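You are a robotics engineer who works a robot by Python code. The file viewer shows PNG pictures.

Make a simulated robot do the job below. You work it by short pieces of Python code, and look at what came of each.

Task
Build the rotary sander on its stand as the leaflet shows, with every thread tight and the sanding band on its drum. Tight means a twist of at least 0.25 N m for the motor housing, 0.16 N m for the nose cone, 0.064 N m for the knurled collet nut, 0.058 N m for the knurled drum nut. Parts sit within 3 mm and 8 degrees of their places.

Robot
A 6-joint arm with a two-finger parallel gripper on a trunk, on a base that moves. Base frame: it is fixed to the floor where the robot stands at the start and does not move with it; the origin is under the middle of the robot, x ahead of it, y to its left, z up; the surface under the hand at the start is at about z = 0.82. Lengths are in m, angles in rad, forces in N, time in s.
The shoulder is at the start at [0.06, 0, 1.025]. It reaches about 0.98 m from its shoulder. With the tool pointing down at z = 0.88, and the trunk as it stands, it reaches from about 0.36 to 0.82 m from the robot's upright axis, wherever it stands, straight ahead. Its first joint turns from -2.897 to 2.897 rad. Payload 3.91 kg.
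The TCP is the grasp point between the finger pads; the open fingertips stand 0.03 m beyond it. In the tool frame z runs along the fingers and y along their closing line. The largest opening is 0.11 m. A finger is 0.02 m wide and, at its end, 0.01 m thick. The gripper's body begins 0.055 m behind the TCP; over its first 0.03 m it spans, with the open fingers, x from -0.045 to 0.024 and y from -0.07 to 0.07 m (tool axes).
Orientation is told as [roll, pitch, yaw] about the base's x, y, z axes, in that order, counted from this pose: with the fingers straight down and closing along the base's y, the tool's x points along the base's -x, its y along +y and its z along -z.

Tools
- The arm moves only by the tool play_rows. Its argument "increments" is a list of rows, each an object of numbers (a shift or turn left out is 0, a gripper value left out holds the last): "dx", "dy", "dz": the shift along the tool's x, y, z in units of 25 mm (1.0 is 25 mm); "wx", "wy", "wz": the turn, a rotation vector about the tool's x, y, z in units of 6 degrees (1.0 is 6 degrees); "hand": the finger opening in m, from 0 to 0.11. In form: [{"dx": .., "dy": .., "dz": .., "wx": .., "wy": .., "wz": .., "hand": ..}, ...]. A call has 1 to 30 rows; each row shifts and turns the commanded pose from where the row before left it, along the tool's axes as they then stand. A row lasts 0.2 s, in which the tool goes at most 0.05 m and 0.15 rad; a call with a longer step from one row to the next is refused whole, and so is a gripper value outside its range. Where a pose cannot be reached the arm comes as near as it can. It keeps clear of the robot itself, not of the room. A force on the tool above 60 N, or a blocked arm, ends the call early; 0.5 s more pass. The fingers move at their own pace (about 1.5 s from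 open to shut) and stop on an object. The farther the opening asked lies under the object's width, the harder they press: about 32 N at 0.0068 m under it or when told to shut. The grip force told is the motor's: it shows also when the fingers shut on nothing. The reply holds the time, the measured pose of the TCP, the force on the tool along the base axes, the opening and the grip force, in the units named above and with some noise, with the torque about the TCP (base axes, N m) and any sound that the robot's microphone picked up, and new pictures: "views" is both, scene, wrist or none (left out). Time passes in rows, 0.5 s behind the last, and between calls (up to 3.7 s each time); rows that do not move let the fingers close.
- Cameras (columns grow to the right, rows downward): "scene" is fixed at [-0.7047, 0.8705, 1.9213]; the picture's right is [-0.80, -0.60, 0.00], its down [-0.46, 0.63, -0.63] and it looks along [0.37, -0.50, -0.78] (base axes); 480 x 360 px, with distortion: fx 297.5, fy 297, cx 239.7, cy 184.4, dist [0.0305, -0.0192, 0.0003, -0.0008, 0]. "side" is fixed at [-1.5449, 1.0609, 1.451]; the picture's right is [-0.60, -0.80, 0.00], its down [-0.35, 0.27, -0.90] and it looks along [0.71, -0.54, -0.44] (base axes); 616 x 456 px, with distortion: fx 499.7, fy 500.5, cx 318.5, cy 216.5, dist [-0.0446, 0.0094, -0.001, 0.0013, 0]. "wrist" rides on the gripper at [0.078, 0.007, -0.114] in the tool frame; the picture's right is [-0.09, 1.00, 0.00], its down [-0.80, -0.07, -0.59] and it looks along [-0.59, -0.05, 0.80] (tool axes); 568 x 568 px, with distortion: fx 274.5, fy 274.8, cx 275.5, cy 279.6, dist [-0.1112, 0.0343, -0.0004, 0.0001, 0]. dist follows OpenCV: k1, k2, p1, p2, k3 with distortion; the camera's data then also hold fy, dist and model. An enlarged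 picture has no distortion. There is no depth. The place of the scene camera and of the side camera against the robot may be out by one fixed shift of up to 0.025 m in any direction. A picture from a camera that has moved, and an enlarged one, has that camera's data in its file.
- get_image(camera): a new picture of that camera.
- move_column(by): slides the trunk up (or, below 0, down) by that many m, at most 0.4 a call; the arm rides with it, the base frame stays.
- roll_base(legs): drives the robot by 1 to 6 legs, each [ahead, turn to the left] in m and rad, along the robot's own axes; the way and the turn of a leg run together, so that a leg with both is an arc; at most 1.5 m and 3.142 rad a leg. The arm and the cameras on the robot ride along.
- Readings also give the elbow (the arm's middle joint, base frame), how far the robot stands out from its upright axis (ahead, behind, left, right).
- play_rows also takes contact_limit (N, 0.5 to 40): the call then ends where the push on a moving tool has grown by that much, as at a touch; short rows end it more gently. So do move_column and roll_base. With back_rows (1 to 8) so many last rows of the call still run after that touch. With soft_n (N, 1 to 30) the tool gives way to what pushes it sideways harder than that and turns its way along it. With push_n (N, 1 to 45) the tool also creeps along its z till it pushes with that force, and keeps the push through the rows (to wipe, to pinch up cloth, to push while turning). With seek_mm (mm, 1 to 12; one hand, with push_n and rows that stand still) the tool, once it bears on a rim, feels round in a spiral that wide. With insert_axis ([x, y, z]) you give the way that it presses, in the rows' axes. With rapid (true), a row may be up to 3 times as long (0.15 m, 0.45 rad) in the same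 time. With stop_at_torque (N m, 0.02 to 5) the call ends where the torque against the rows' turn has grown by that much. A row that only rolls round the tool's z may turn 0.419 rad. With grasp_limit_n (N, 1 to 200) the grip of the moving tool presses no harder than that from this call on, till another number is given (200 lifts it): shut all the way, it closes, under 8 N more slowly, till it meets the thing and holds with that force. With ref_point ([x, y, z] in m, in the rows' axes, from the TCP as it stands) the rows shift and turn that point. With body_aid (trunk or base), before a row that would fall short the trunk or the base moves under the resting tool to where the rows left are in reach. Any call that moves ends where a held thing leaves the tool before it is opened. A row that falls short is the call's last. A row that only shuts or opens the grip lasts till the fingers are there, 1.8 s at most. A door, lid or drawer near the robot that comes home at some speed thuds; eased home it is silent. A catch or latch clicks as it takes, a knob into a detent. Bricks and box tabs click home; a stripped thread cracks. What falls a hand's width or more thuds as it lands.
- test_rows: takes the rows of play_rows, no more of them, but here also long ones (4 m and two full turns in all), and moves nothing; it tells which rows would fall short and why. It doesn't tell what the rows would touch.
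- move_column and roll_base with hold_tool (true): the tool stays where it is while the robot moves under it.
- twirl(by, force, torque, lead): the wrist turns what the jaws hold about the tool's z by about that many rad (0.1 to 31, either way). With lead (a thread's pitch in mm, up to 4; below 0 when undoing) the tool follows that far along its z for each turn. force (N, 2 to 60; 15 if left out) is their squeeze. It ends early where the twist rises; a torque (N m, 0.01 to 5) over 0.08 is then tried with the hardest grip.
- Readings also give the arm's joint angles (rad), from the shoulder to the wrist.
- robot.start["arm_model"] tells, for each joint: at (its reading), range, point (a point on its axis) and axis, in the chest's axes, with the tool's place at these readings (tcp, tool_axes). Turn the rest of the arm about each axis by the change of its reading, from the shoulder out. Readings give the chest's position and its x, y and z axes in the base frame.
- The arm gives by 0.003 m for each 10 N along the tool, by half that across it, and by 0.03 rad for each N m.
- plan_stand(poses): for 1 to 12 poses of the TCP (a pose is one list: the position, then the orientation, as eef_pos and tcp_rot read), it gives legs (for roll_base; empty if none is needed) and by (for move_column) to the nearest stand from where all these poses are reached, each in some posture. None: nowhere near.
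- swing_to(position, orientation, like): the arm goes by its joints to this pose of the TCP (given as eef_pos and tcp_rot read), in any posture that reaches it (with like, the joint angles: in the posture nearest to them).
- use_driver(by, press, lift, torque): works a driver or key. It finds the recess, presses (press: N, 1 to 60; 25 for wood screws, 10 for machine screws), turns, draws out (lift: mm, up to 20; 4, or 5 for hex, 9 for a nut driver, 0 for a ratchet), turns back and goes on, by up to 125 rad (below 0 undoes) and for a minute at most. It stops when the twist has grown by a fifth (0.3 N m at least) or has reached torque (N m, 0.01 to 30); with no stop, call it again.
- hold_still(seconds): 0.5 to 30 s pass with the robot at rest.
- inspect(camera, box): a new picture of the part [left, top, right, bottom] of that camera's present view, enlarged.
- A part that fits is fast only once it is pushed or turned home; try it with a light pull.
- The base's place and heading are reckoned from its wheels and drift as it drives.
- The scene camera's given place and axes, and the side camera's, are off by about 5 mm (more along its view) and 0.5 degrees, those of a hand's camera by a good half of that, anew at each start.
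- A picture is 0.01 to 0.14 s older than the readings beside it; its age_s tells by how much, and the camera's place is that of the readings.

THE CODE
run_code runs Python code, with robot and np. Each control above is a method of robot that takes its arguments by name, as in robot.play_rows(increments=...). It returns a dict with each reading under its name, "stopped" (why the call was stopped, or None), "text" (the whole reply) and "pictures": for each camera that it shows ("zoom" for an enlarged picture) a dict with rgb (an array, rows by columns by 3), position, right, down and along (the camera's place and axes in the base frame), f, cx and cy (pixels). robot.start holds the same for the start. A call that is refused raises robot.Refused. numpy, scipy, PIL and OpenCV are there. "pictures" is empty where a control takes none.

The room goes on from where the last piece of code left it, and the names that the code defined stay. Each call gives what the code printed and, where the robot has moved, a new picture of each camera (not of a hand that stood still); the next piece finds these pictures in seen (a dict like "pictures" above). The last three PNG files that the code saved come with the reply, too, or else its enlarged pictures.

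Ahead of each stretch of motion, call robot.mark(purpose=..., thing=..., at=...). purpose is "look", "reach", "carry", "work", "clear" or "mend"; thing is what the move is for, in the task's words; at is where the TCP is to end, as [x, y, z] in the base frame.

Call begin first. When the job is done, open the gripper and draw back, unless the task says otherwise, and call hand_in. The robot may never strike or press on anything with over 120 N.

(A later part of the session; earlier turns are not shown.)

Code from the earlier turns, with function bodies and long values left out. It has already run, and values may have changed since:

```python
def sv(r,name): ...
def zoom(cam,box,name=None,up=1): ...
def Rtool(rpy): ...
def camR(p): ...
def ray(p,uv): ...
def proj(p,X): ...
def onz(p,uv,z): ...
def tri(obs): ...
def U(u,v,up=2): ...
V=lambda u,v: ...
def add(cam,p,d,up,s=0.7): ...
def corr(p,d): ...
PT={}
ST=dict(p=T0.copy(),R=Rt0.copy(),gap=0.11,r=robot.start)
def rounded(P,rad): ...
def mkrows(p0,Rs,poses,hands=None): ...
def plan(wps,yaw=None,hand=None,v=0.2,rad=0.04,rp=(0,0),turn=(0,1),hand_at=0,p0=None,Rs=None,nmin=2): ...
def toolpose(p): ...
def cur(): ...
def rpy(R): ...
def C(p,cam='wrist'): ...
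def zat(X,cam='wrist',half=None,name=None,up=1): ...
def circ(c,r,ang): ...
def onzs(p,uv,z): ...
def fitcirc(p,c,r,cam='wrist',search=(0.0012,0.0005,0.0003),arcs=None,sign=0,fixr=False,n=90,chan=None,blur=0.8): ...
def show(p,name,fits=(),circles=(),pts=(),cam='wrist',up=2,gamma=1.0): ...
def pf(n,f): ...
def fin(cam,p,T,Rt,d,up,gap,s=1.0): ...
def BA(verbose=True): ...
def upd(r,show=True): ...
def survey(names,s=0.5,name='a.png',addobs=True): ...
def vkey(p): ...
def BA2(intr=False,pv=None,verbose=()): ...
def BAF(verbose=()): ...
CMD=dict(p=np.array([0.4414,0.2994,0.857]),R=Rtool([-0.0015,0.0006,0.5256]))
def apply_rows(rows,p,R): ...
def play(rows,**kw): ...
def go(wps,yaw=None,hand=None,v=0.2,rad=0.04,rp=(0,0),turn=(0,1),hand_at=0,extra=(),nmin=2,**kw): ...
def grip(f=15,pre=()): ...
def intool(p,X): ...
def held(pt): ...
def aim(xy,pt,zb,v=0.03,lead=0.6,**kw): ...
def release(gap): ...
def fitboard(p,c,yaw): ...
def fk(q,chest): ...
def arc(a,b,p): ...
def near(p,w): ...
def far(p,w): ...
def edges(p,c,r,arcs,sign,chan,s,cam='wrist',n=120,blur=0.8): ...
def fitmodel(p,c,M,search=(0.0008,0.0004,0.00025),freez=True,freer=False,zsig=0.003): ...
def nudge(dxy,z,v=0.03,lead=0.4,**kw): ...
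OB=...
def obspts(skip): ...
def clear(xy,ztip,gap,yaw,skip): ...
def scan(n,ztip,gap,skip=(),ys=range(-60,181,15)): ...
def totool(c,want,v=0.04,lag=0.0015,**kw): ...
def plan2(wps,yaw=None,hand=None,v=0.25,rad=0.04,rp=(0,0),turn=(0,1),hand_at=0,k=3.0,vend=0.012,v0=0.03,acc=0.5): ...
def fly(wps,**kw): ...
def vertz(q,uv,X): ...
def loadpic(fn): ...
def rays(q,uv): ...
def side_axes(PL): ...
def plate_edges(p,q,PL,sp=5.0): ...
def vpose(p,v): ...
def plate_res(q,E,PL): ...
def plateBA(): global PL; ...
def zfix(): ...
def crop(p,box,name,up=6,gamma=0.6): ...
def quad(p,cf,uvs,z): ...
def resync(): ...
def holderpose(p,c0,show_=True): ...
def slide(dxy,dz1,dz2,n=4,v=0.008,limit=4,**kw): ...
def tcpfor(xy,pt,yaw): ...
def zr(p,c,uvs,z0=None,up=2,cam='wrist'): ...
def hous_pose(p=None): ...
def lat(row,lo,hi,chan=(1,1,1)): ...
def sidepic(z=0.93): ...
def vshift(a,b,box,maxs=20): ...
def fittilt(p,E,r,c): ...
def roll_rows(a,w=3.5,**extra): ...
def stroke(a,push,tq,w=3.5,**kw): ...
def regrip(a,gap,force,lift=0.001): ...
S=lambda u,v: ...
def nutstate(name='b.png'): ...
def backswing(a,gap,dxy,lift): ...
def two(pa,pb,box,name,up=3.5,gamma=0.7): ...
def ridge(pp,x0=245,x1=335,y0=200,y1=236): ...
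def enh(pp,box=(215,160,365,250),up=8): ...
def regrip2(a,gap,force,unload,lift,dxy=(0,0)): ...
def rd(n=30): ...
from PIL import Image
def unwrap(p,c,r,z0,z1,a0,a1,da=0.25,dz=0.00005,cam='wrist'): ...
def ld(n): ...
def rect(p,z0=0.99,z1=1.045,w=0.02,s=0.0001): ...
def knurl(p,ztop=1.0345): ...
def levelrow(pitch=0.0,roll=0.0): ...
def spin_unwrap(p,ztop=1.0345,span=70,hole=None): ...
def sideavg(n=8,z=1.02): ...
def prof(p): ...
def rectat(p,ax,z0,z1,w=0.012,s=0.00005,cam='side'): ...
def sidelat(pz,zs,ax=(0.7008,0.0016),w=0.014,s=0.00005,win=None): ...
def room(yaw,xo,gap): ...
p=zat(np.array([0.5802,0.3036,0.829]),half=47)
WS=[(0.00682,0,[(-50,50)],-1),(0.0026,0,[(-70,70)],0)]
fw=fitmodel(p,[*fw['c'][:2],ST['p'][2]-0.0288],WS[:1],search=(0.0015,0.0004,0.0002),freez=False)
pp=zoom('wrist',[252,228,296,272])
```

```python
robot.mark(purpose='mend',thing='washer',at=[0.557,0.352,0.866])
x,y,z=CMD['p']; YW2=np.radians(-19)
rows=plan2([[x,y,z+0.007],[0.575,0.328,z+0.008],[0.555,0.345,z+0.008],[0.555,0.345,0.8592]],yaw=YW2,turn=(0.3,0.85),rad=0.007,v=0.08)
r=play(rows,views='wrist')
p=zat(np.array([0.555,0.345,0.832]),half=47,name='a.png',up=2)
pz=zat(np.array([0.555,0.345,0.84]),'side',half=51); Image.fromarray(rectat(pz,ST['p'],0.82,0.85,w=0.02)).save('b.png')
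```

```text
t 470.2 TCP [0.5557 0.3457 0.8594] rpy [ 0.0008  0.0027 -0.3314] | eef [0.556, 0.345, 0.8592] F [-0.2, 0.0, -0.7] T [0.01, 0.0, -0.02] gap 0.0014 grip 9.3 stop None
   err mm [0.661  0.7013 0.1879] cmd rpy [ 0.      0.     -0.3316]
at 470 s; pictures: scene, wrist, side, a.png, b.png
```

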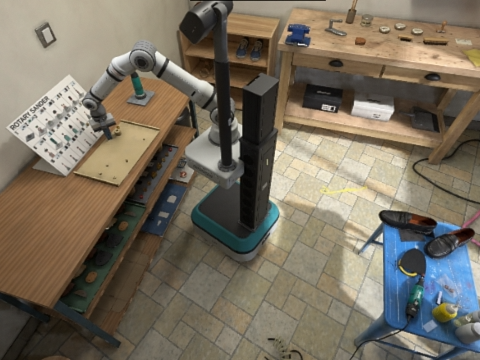

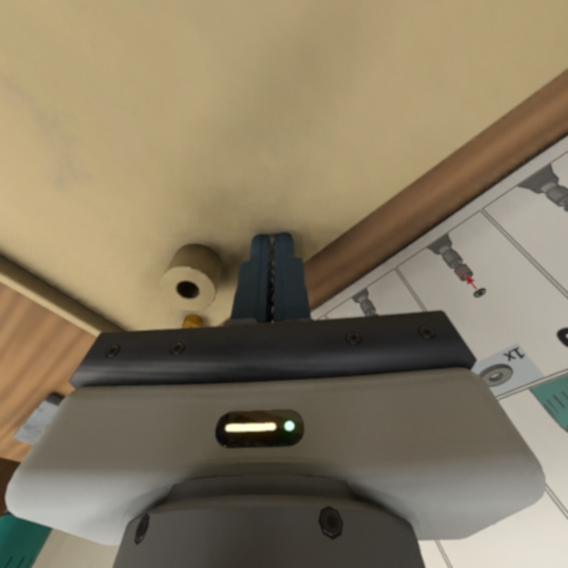

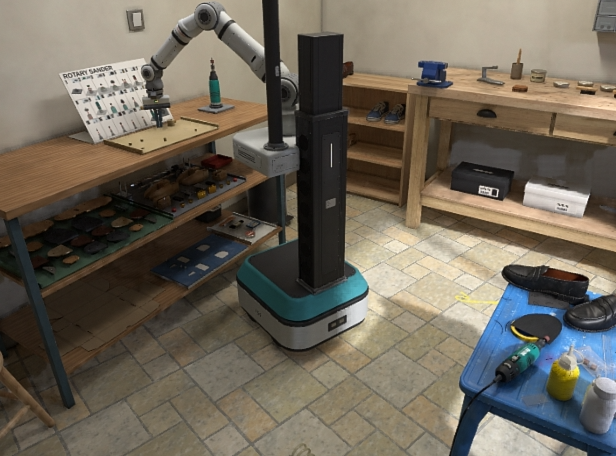

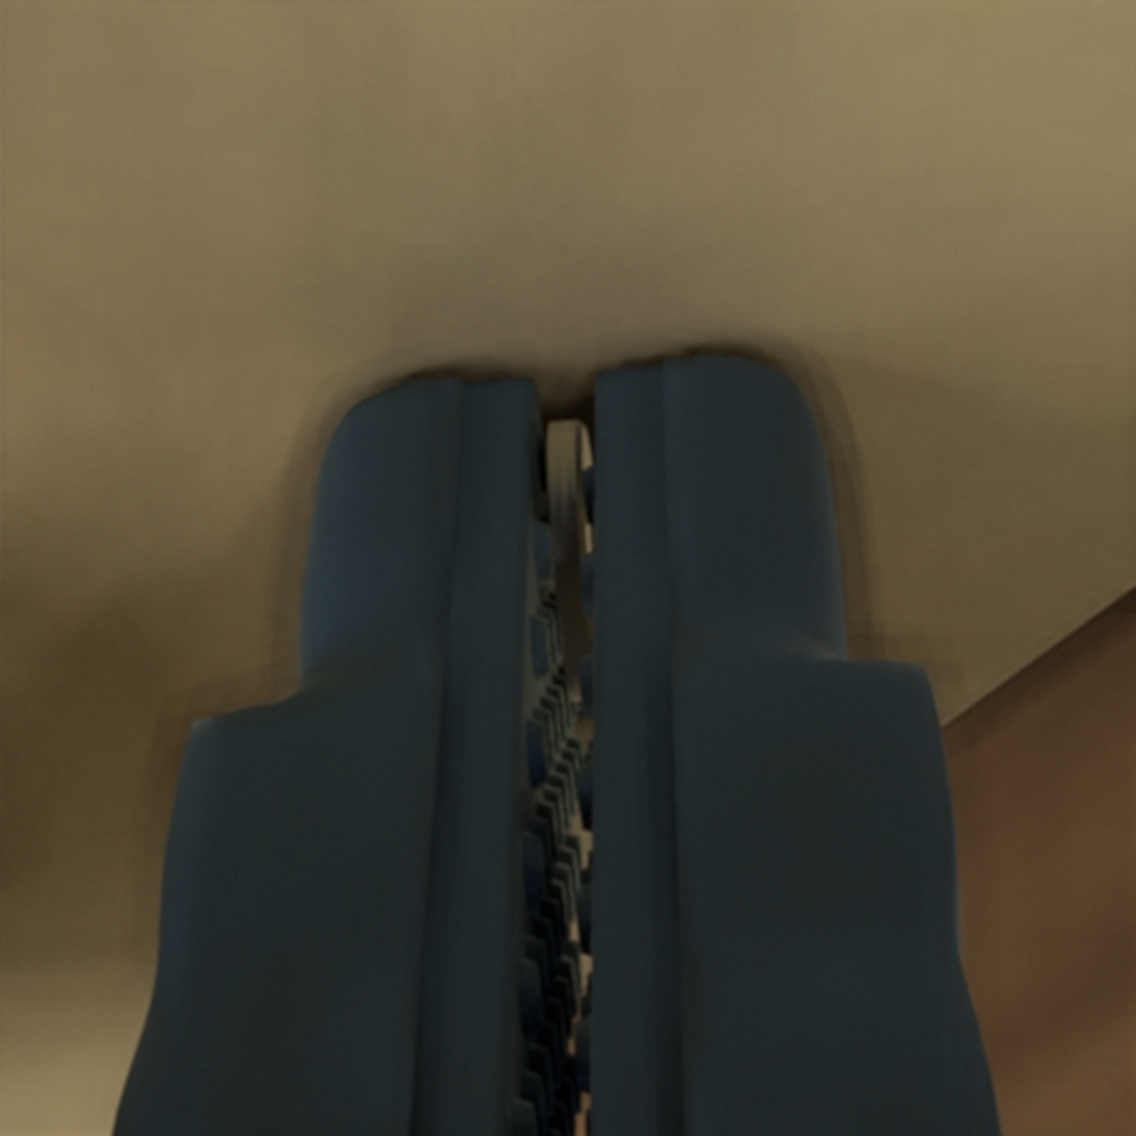

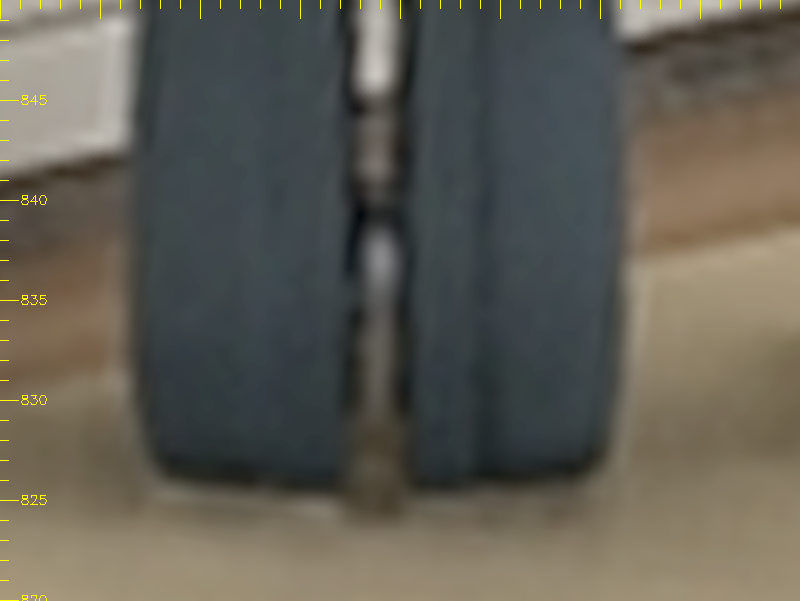

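```python
u=lambda m:m/0.025
rows=[dict(hand=0.0048),dict(dz=-u(0.003)),dict(dz=-u(0.003)),dict(dy=u(0.002)),dict(dy=u(0.002)),dict(dy=u(0.0015),dx=u(0.001),hand=0.012),dict(dy=u(0.001),dx=u(0.001),hand=0.022),dict()]
r=play(rows,views='wrist')
p=zat(held([0,0,0.036]),half=47,name='a.png',up=2)
pz=zat(np.array([0.555,0.345,0.84]),'side',half=51); Image.fromarray(rectat(pz,ST['p'],0.82,0.85,w=0.02)).save('b.png')
```

```text
t 472.0 TCP [0.5548 0.3514 0.8638] rpy [ 0.0003  0.0043 -0.3357] | eef [0.5554, 0.351, 0.8634] F [-0.5, 0.0, 0.1] T [0.0, -0.01, 0.01] gap 0.0224 grip 0.1 stop None
   err mm [-0.3999 -0.3858 -1.4401] cmd rpy [ 0.      0.     -0.3316]
at 472 s; pictures: scene, wrist, side, a.png, b.png
```

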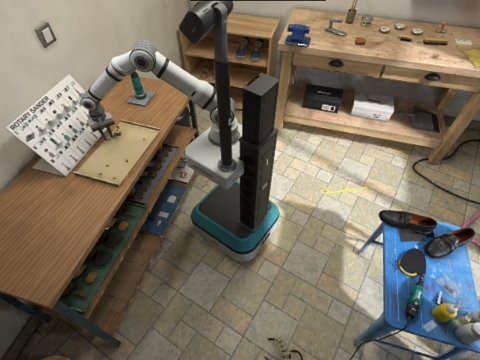

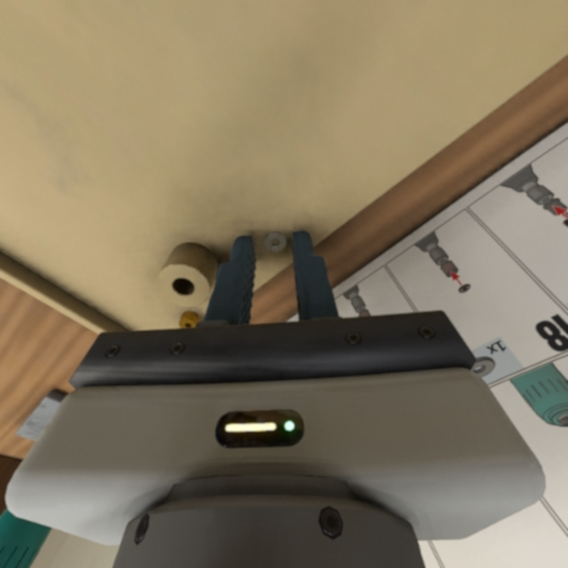

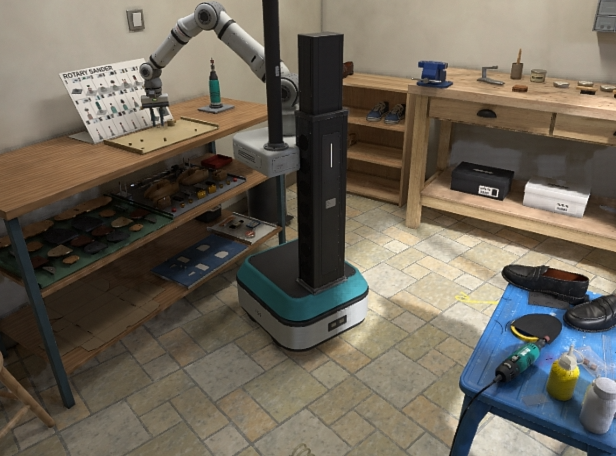

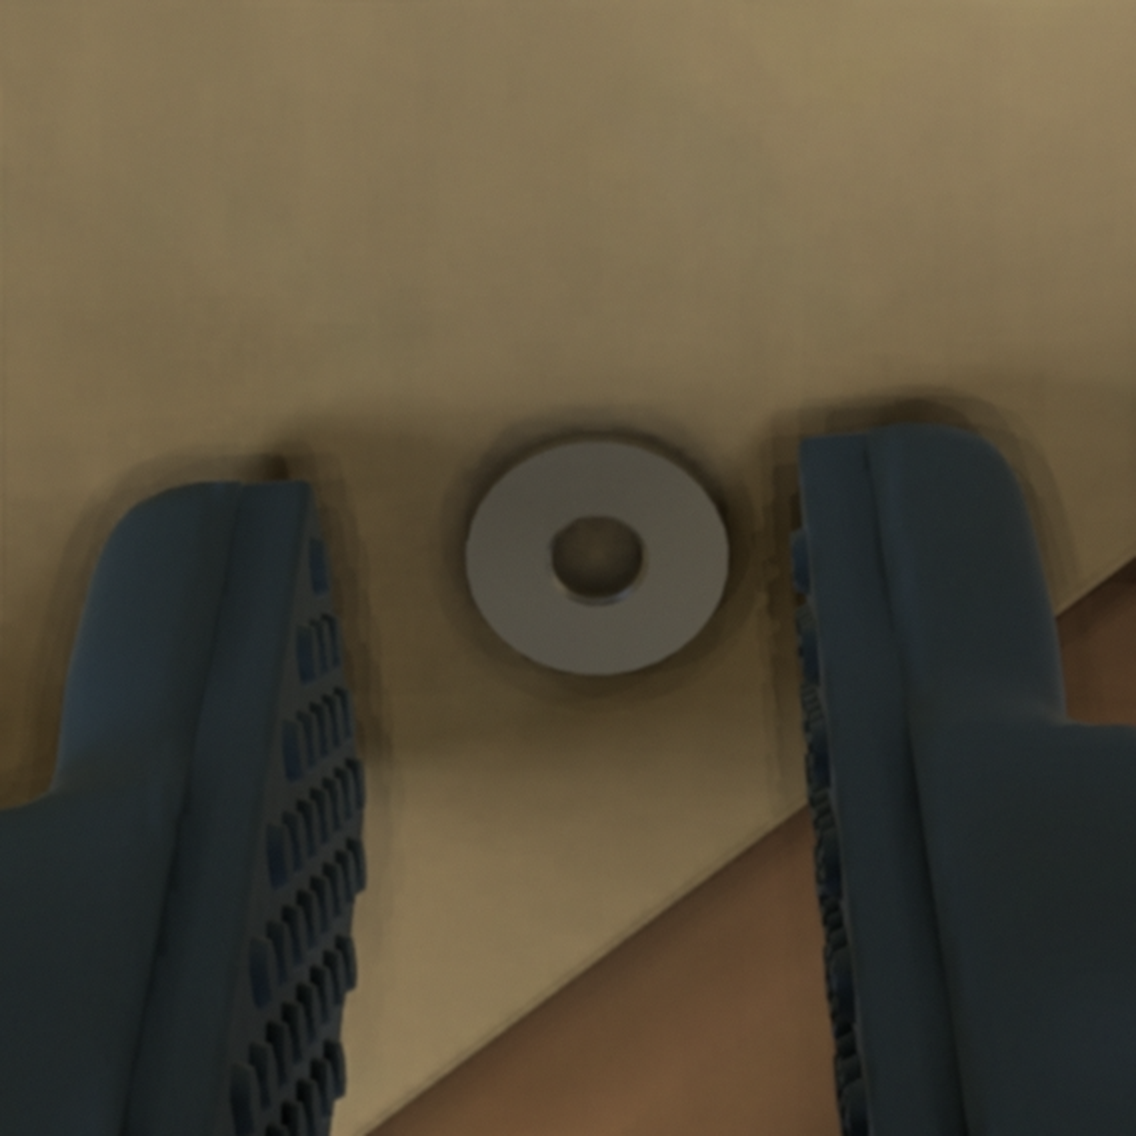

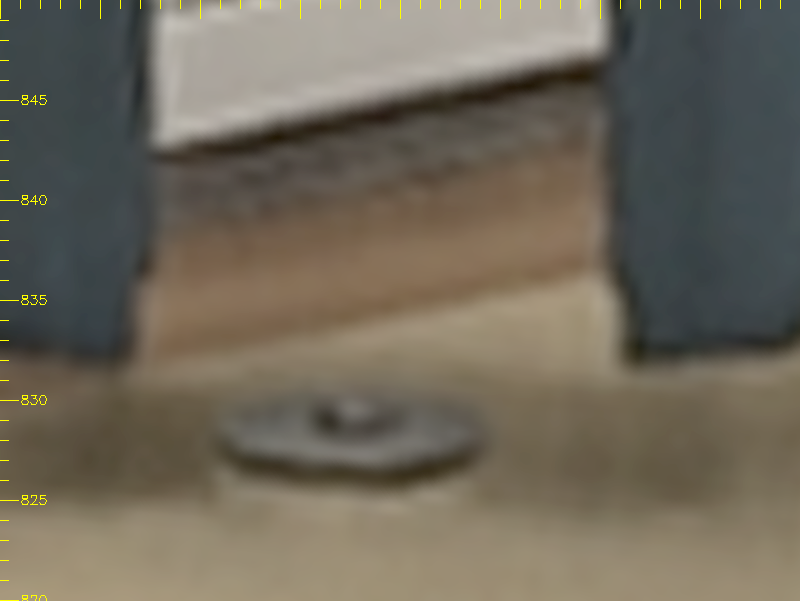

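```python
robot.mark(purpose='reach',thing='washer',at=[0.555,0.353,0.857])
q=C(p)
WS=[(0.00682,0,None,-1),(0.00243,0,[(100,260)],1)]
fw=fitmodel(p,onz(q,U(597,560),0.8284+zfix()),WS,search=(0.0008,0.0004,0.0002),freez=False)
d=(fw['c']-held([0,0,0.035]))[:2]; print(1000*d)
r=nudge(d*0.9,CMD['p'][2]-0.0105,v=0.012,lead=0.3,contact_limit=2.5,views='wrist',hand=0.018)
p=zat(held([0,0,0.03]),half=47)
fw=fitmodel(p,[*fw['c'][:2],ST['p'][2]-0.0286],WS,search=(0.002,0.0004,0.0002),freez=False)
show(p,'a.png',fits=[fw],up=2,gamma=0.7);
pz=zat(np.array([0.555,0.345,0.84]),'side',half=51); Image.fromarray(rectat(pz,ST['p'],0.82,0.85,w=0.02)).save('b.png')
```

```text
fit [0.5539 0.3531 0.8288] tool [0.0012 0.0013 0.035 ] mad 0.032 frac [np.float64(1.0), np.float64(0.93)] 
[-0.7359  1.6714]
t 474.0 TCP [0.5544 0.3552 0.8582] rpy [-0.0006  0.0032 -0.3339] | eef [0.5532, 0.3516, 0.8569] F [-0.6, -1.5, 1.9] T [0.04, -0.01, 0.02] gap 0.0204 grip 0.1 stop stopped in row 6: the force on the tool changed by as much as was asked; the commanded pose now lies on the row's line, as far along as the tool got
  >> stopped in row 6: the force on the tool changed by as much as was asked; the commanded pose now lies on the row's line, as far along as the tool got
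   err mm [-0.1931  1.8867  0.    ] cmd rpy [ 0.      0.     -0.3316]
fit [0.555  0.3542 0.8296] tool [-0.001  -0.0007  0.0286] mad 0.030 frac [np.float64(1.0), np.float64(0.85)]
at 474 s; pictures: scene, wrist, side, a.png, b.png
```

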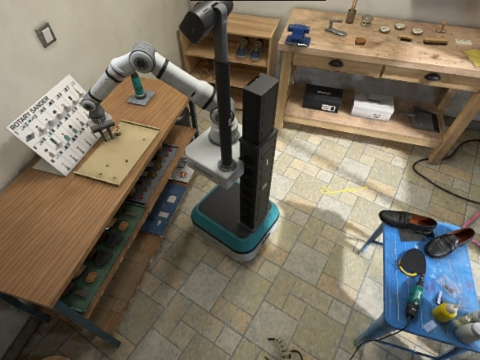

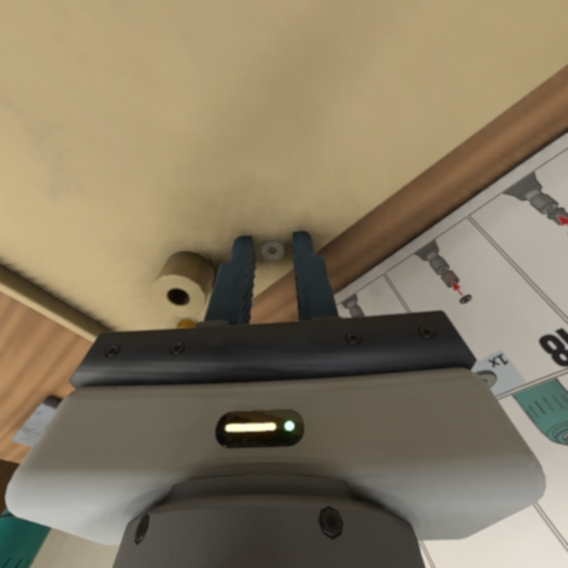

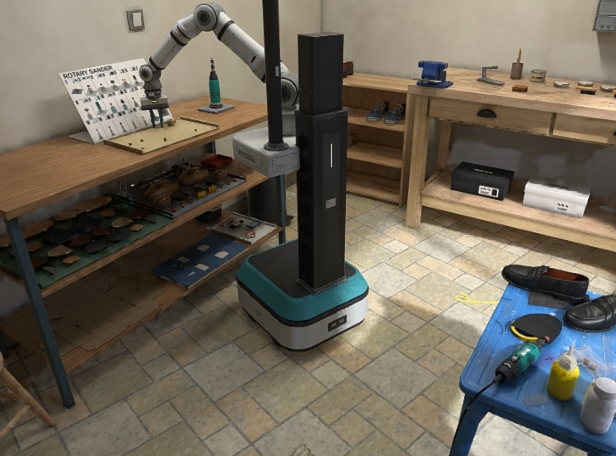

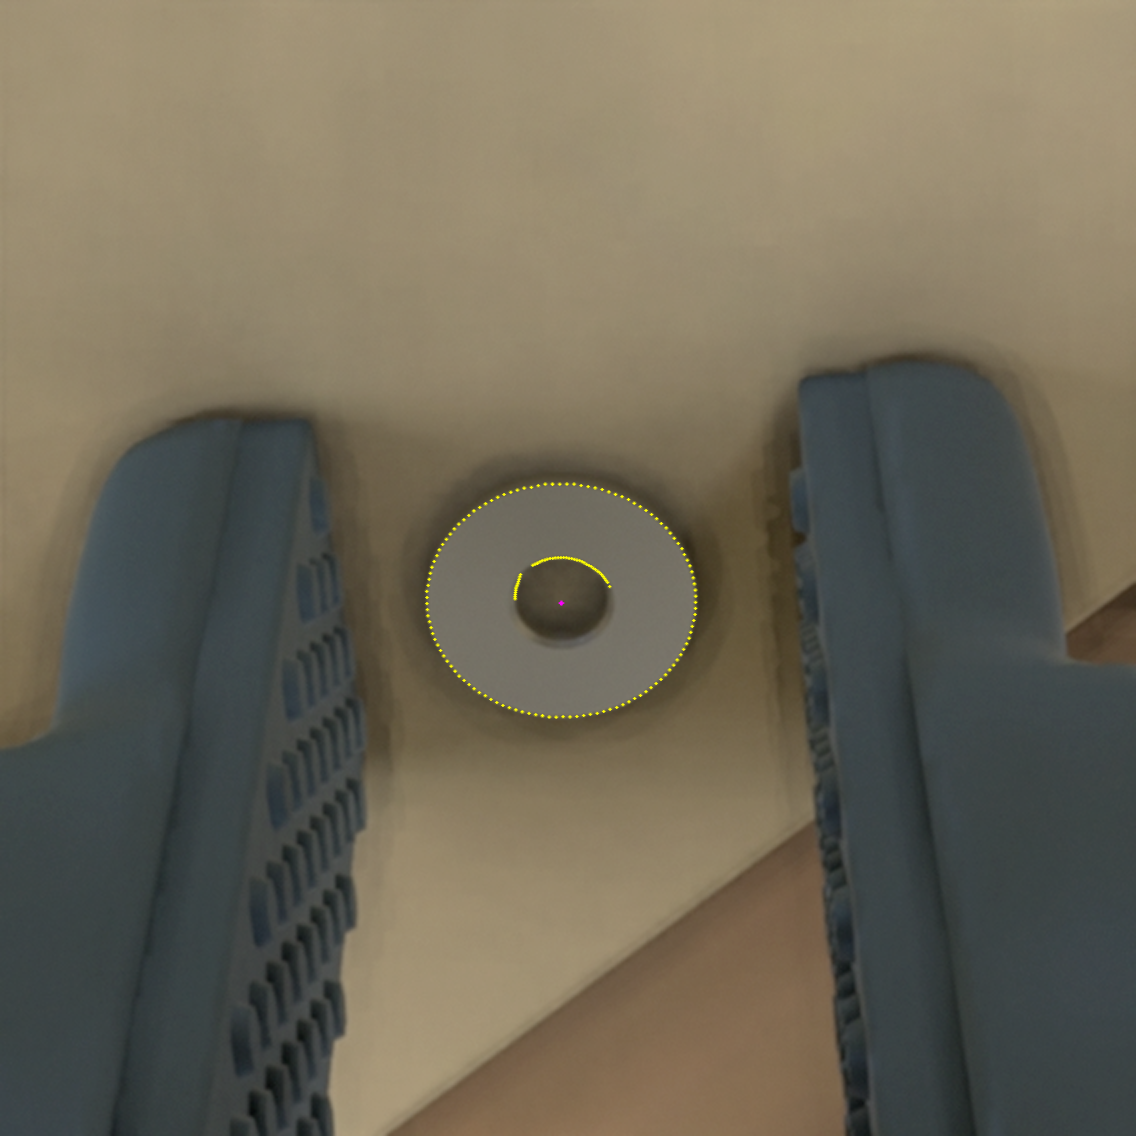

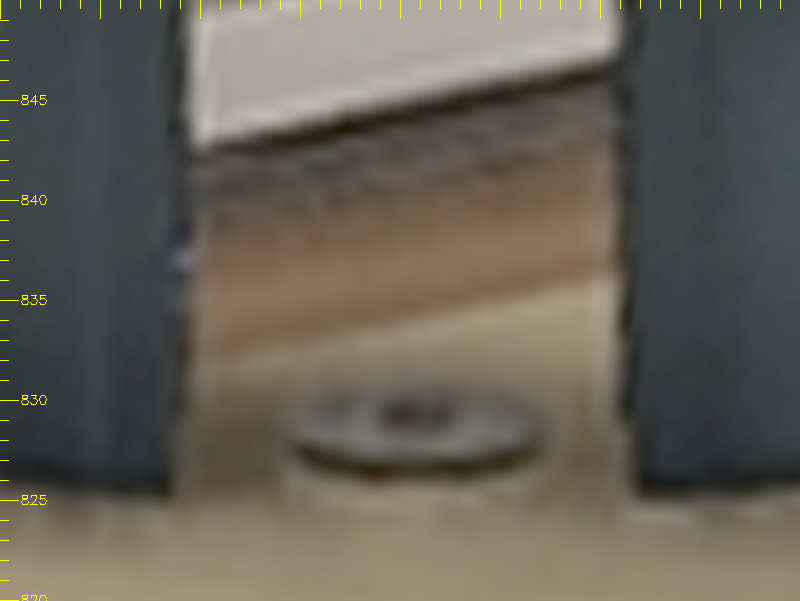

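```python
r=play([dict(hand=0.0115),dict()],grasp_limit_n=2.5,views='wrist')
p=zat(held([0,0,0.03]),half=47)
fw=fitmodel(p,held([-0.001,0,0.0286]),[(0.00682,0,[(-55,55),(125,235)],-1)],search=(0.0015,0.0004,0.0002),freez=False)
try: fittilt(p,fw['E'],0.00682,fw['c'])
except Exception as e: print(e)
show(p,'a.png',fits=[fw],up=2,gamma=0.7);
pz=zat(np.array([0.555,0.345,0.84]),'side',half=51); Image.fromarray(rectat(pz,ST['p'],0.82,0.85,w=0.02)).save('b.png')
```

```text
t 475.8 TCP [0.554  0.3548 0.8582] rpy [-0.0003  0.0028 -0.3339] | eef [0.5529, 0.3513, 0.8569] F [0.3, 0.2, 1.2] T [0.06, -0.01, -0.01] gap 0.0121 grip 3.3 stop None
  >> mean force: [0.07, -0.01, 0.83]
   err mm [-0.5416  1.5115  0.0251] cmd rpy [ 0.      0.     -0.3316]
fit [0.5548 0.3545 0.8296] tool [-0.0009 -0.      0.0286] mad 0.017 frac [np.float64(0.95)] 
centre [0.5551 0.3544 0.829 ] tool [-0.0012 -0.      0.0291] normal lean deg [-0.1229  0.0193] mad 0.007
at 476 s; pictures: scene, wrist, side, a.png, b.png
```

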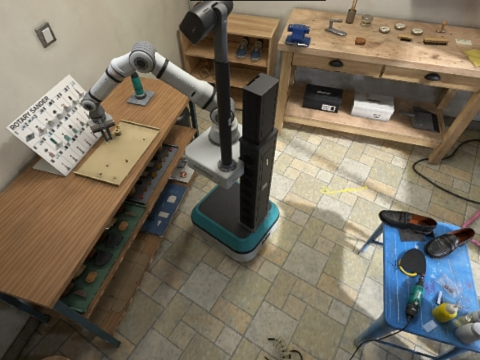

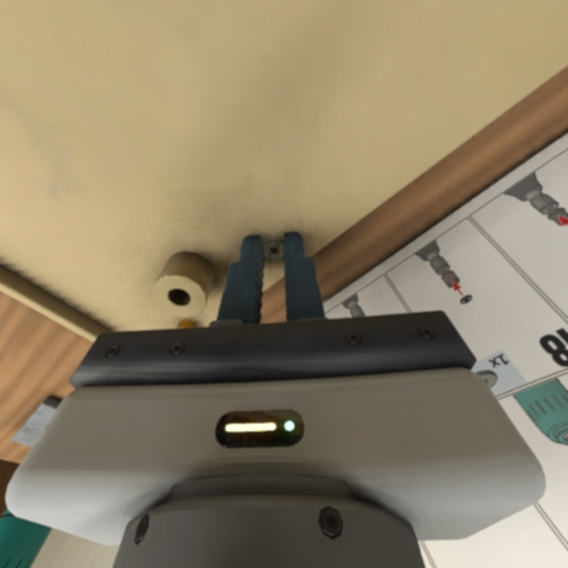

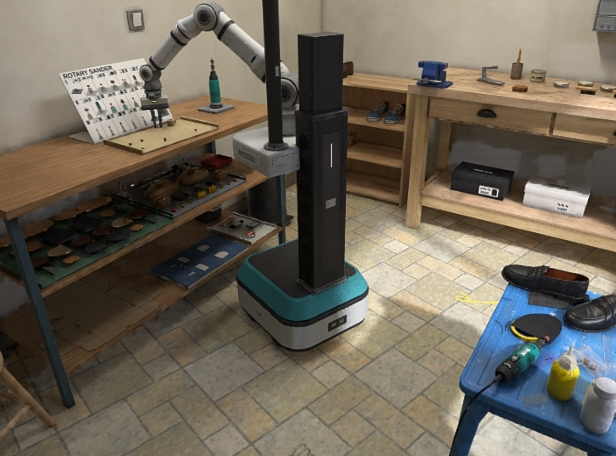

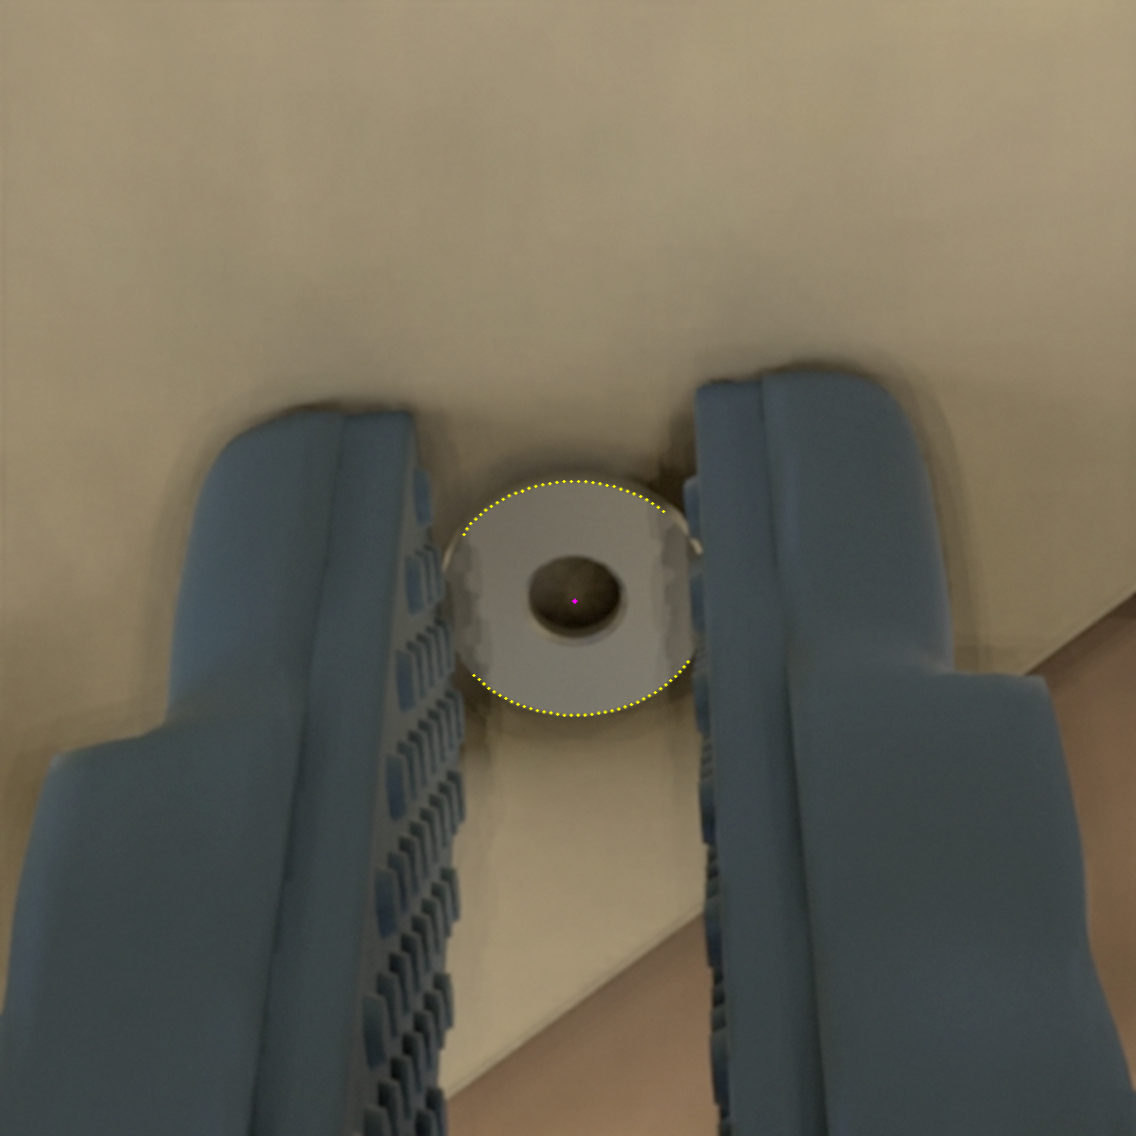

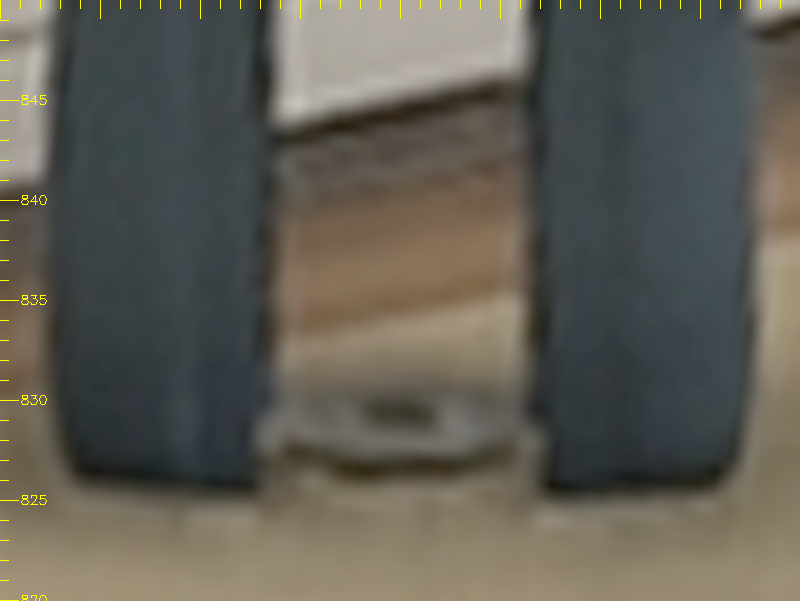

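```python
robot.mark(purpose='carry',thing='washer',at=[0.7008,0.0016,1.087])
r=play([dict(dz=-u(0.002)),dict(dz=-u(0.003)),dict(dz=-u(0.003))],views='wrist')
p=zat(held([0,0,0.03]),half=47)
WH=[(0.00682,0,[(-55,55),(125,235)],0)]
fw=fitmodel(p,held([-0.001,0,0.0286]),WH,search=(0.0015,0.0004,0.0002),freez=False)
try: fittilt(p,fw['E'],0.00682,fw['c'])
except Exception as e: print(e)
show(p,'a.png',fits=[fw],up=2,gamma=0.7);
pz=zat(np.array([0.555,0.345,0.84]),'side',half=51); Image.fromarray(rectat(pz,ST['p'],0.82,0.85,w=0.02)).save('b.png')
```

```text
t 476.8 TCP [0.553  0.3531 0.8656] rpy [-0.0001  0.003  -0.3364] | eef [0.5528, 0.3524, 0.8653] F [0.4, -0.5, 0.8] T [0.0, 0.01, 0.0] gap 0.0122 grip 3.2 stop None
   err mm [-1.5326 -0.2478 -0.5868] cmd rpy [ 0.      0.     -0.3316]
fit [0.5532 0.3531 0.837 ] tool [-0.0003  0.0001  0.0286] mad 0.009 frac [np.float64(0.51)] 
centre [0.5538 0.3528 0.8358] tool [-0.0009  0.      0.0297] normal lean deg [-0.1204 -0.0112] mad 0.007
at 477 s; pictures: scene, wrist, side, a.png, b.png
```

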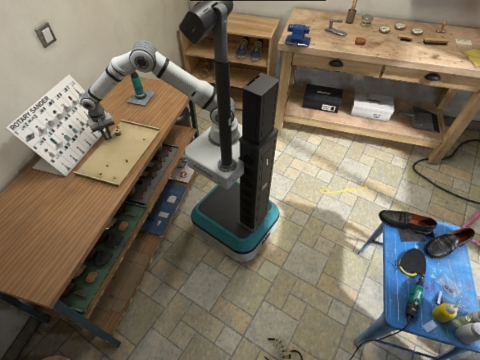

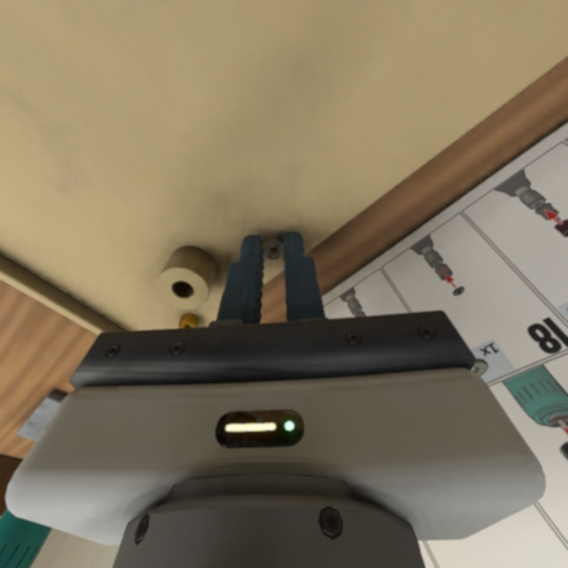

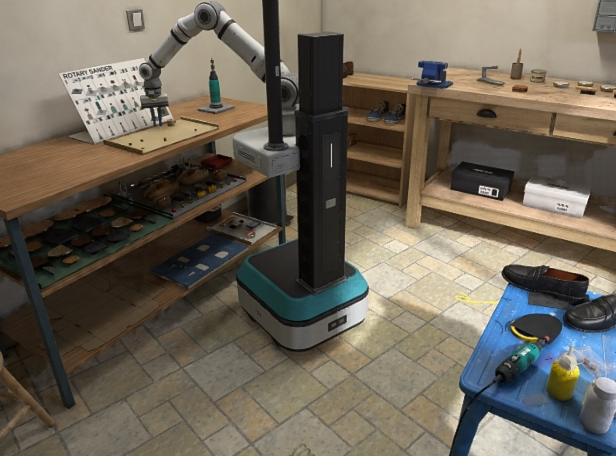

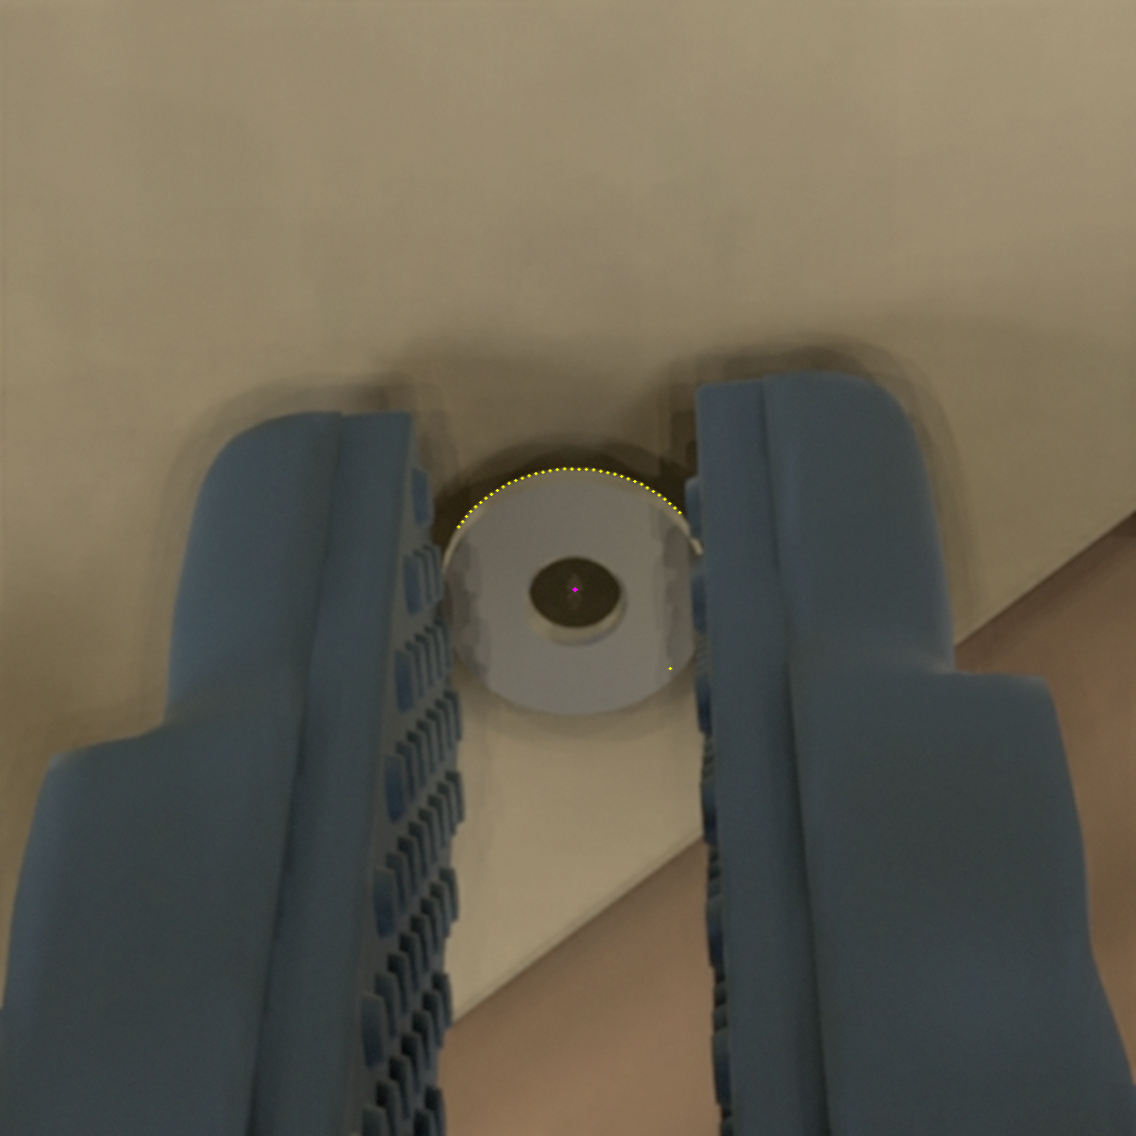

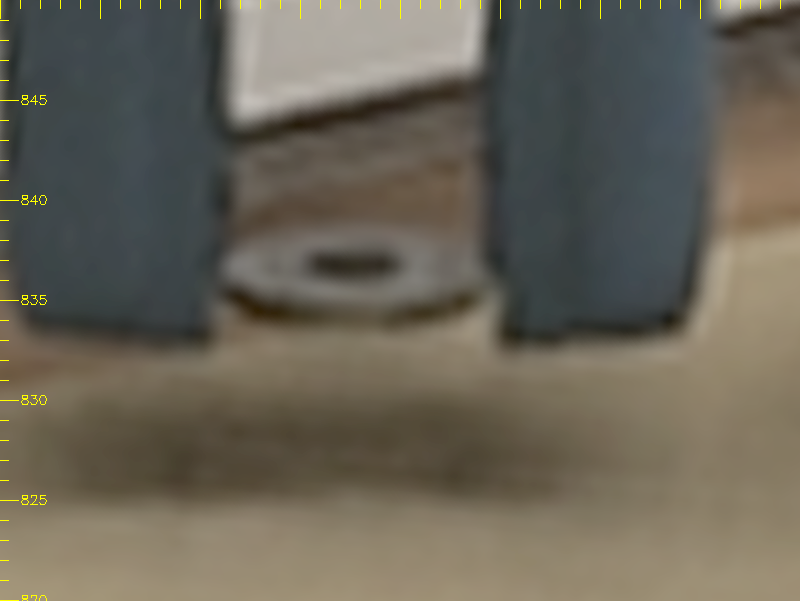

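```python
OB.pop('washer',None); PW=np.array([-0.0009,0.0,0.0286])
x,y,z=CMD['p']; Y65=np.radians(65)
r=fly([[x,y,0.95],[0.60,0.17,1.11],[0.686,0.022,1.142],[0.7000,0.0011,1.132],[0.7000,0.0011,1.1045]],yaw=Y65,turn=(0.15,0.82),rad=0.035,v=0.2,acc=0.3,v0=0.02)
p=zat(np.array([0.7008,0.0016,1.065]),half=47,name='a.png',up=2)
pz=sidepic(1.02); Image.fromarray(rectat(pz,[0.7008,0.0016],1.04,1.085,w=0.02)).save('b.png')
```

```text
21 rows
t 481.3 TCP [0.7011 0.0002 1.1034] rpy [ 0.0057 -0.0018  1.1301] | eef [0.6992, -0.0027, 1.1029] F [-0.1, -0.2, -0.1] T [-0.01, 0.02, 0.01] gap 0.0122 grip 3.3 stop None
   err mm [ 1.0961 -0.9283 -1.0985] cmd rpy [0.     0.     1.1345]
at 481 s; pictures: scene, wrist, side, a.png, b.png
```

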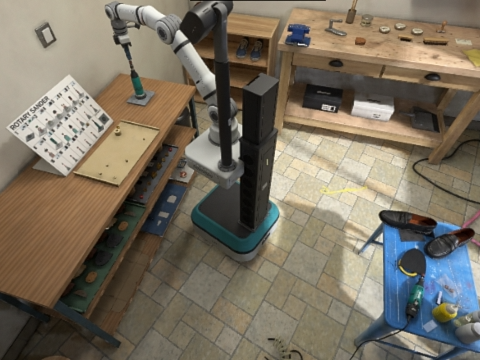

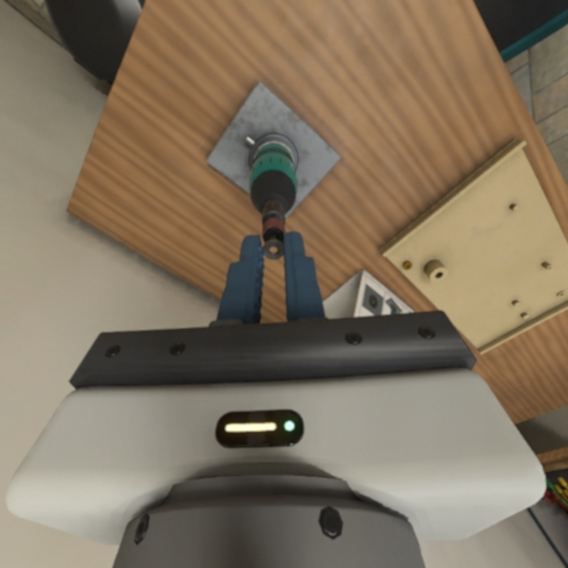

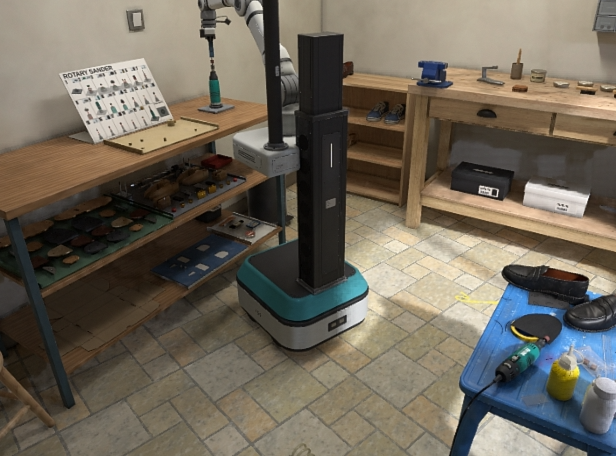

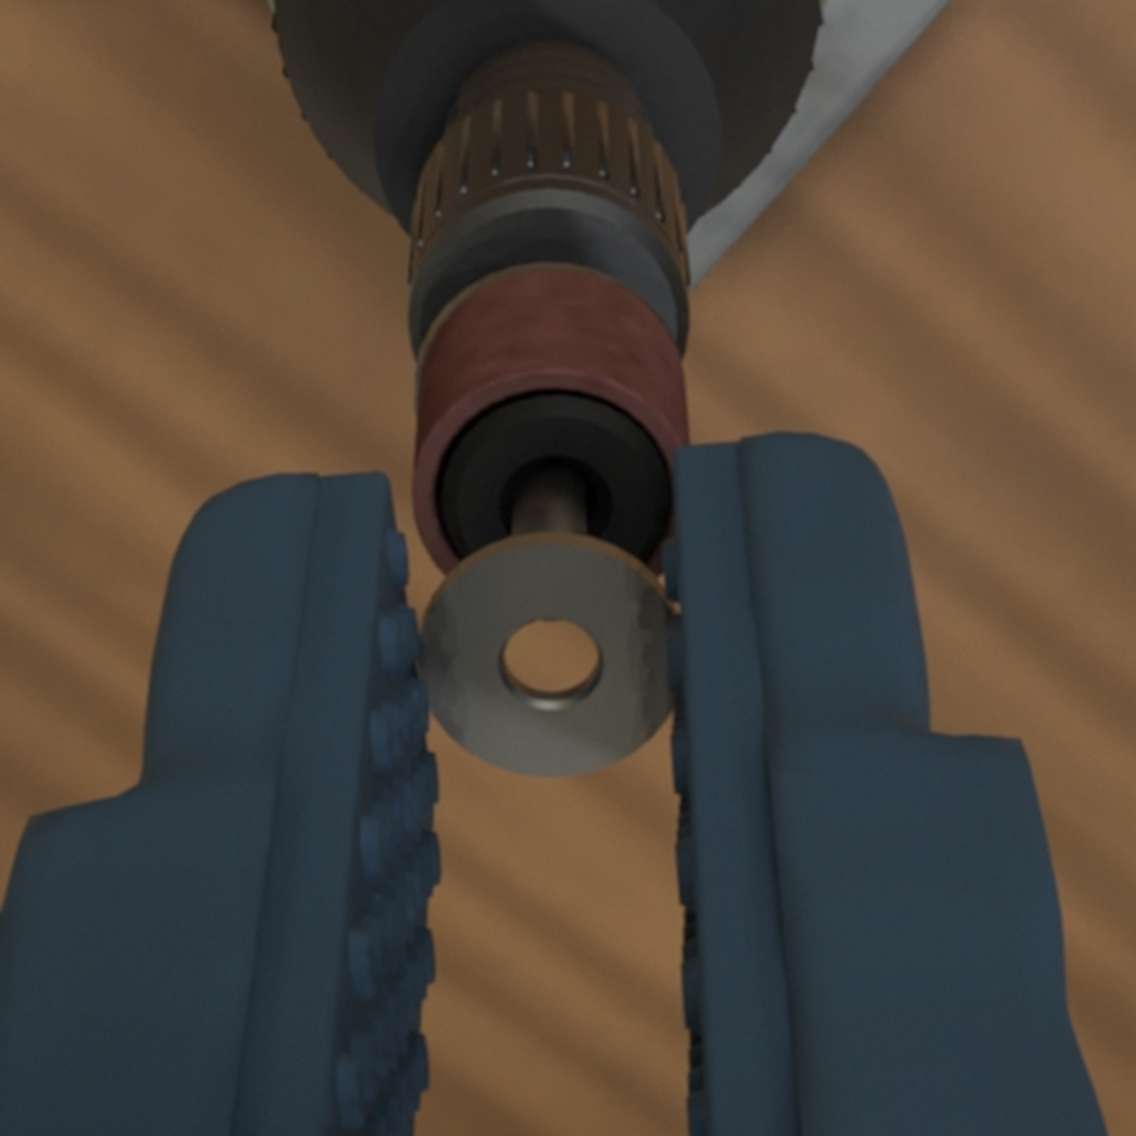

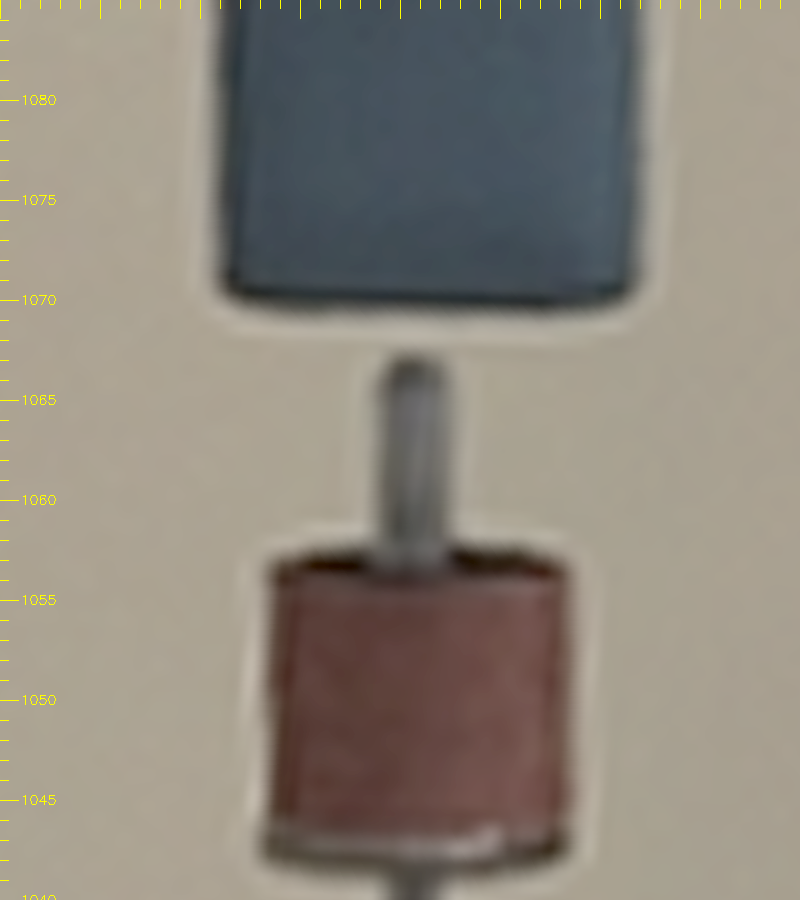

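```python
q=C(p)
fw=fitmodel(p,held(PW),[(0.00682,0,[(-55,55)],0),(0.00682,-0.0013,[(125,235)],0),(0.00225,0,[(120,240)],-1)],search=(0.0005,0.0003,0.0002),freez=False)
fbd=fitmodel(p,onz(q,U(553,495),1.0565+zfix()),[(0.00647,0,[(90,270)],1)],search=(0.0008,0.0004,0.0002),freez=False)
Xs=0.5*(onz(q,U(511.5,525),1.060+zfix())+onz(q,U(587.5,525),1.060+zfix())); print('shaft',intool(p,Xs))
sidelat(pz,[(1.072,1.078,0.0105),(1.060,1.065,0.002),(1.047,1.053,0.0076)],w=0.016)
show(p,'a.png',fits=[fw,fbd],up=2,gamma=0.7);
```

```text
fit [0.7014 0.0012 1.0748] tool [-0.001   0.      0.0286] mad 0.025 frac [np.float64(1.0), np.float64(1.0), np.float64(0.15)] 
fit [0.7012 0.0012 1.057 ] tool [-0.0009  0.0001  0.0465] mad 0.028 frac [np.float64(1.0)] 
shaft [-0.0008 -0.0001  0.043 ]
side lateral (centre, width) mm [(np.float64(1.43), np.float64(21.4)), (np.float64(0.72), np.float64(3.77)), (np.float64(0.98), np.float64(15.37))] n [-0.4311 -0.9023]
at 481 s; pictures: a.png
```

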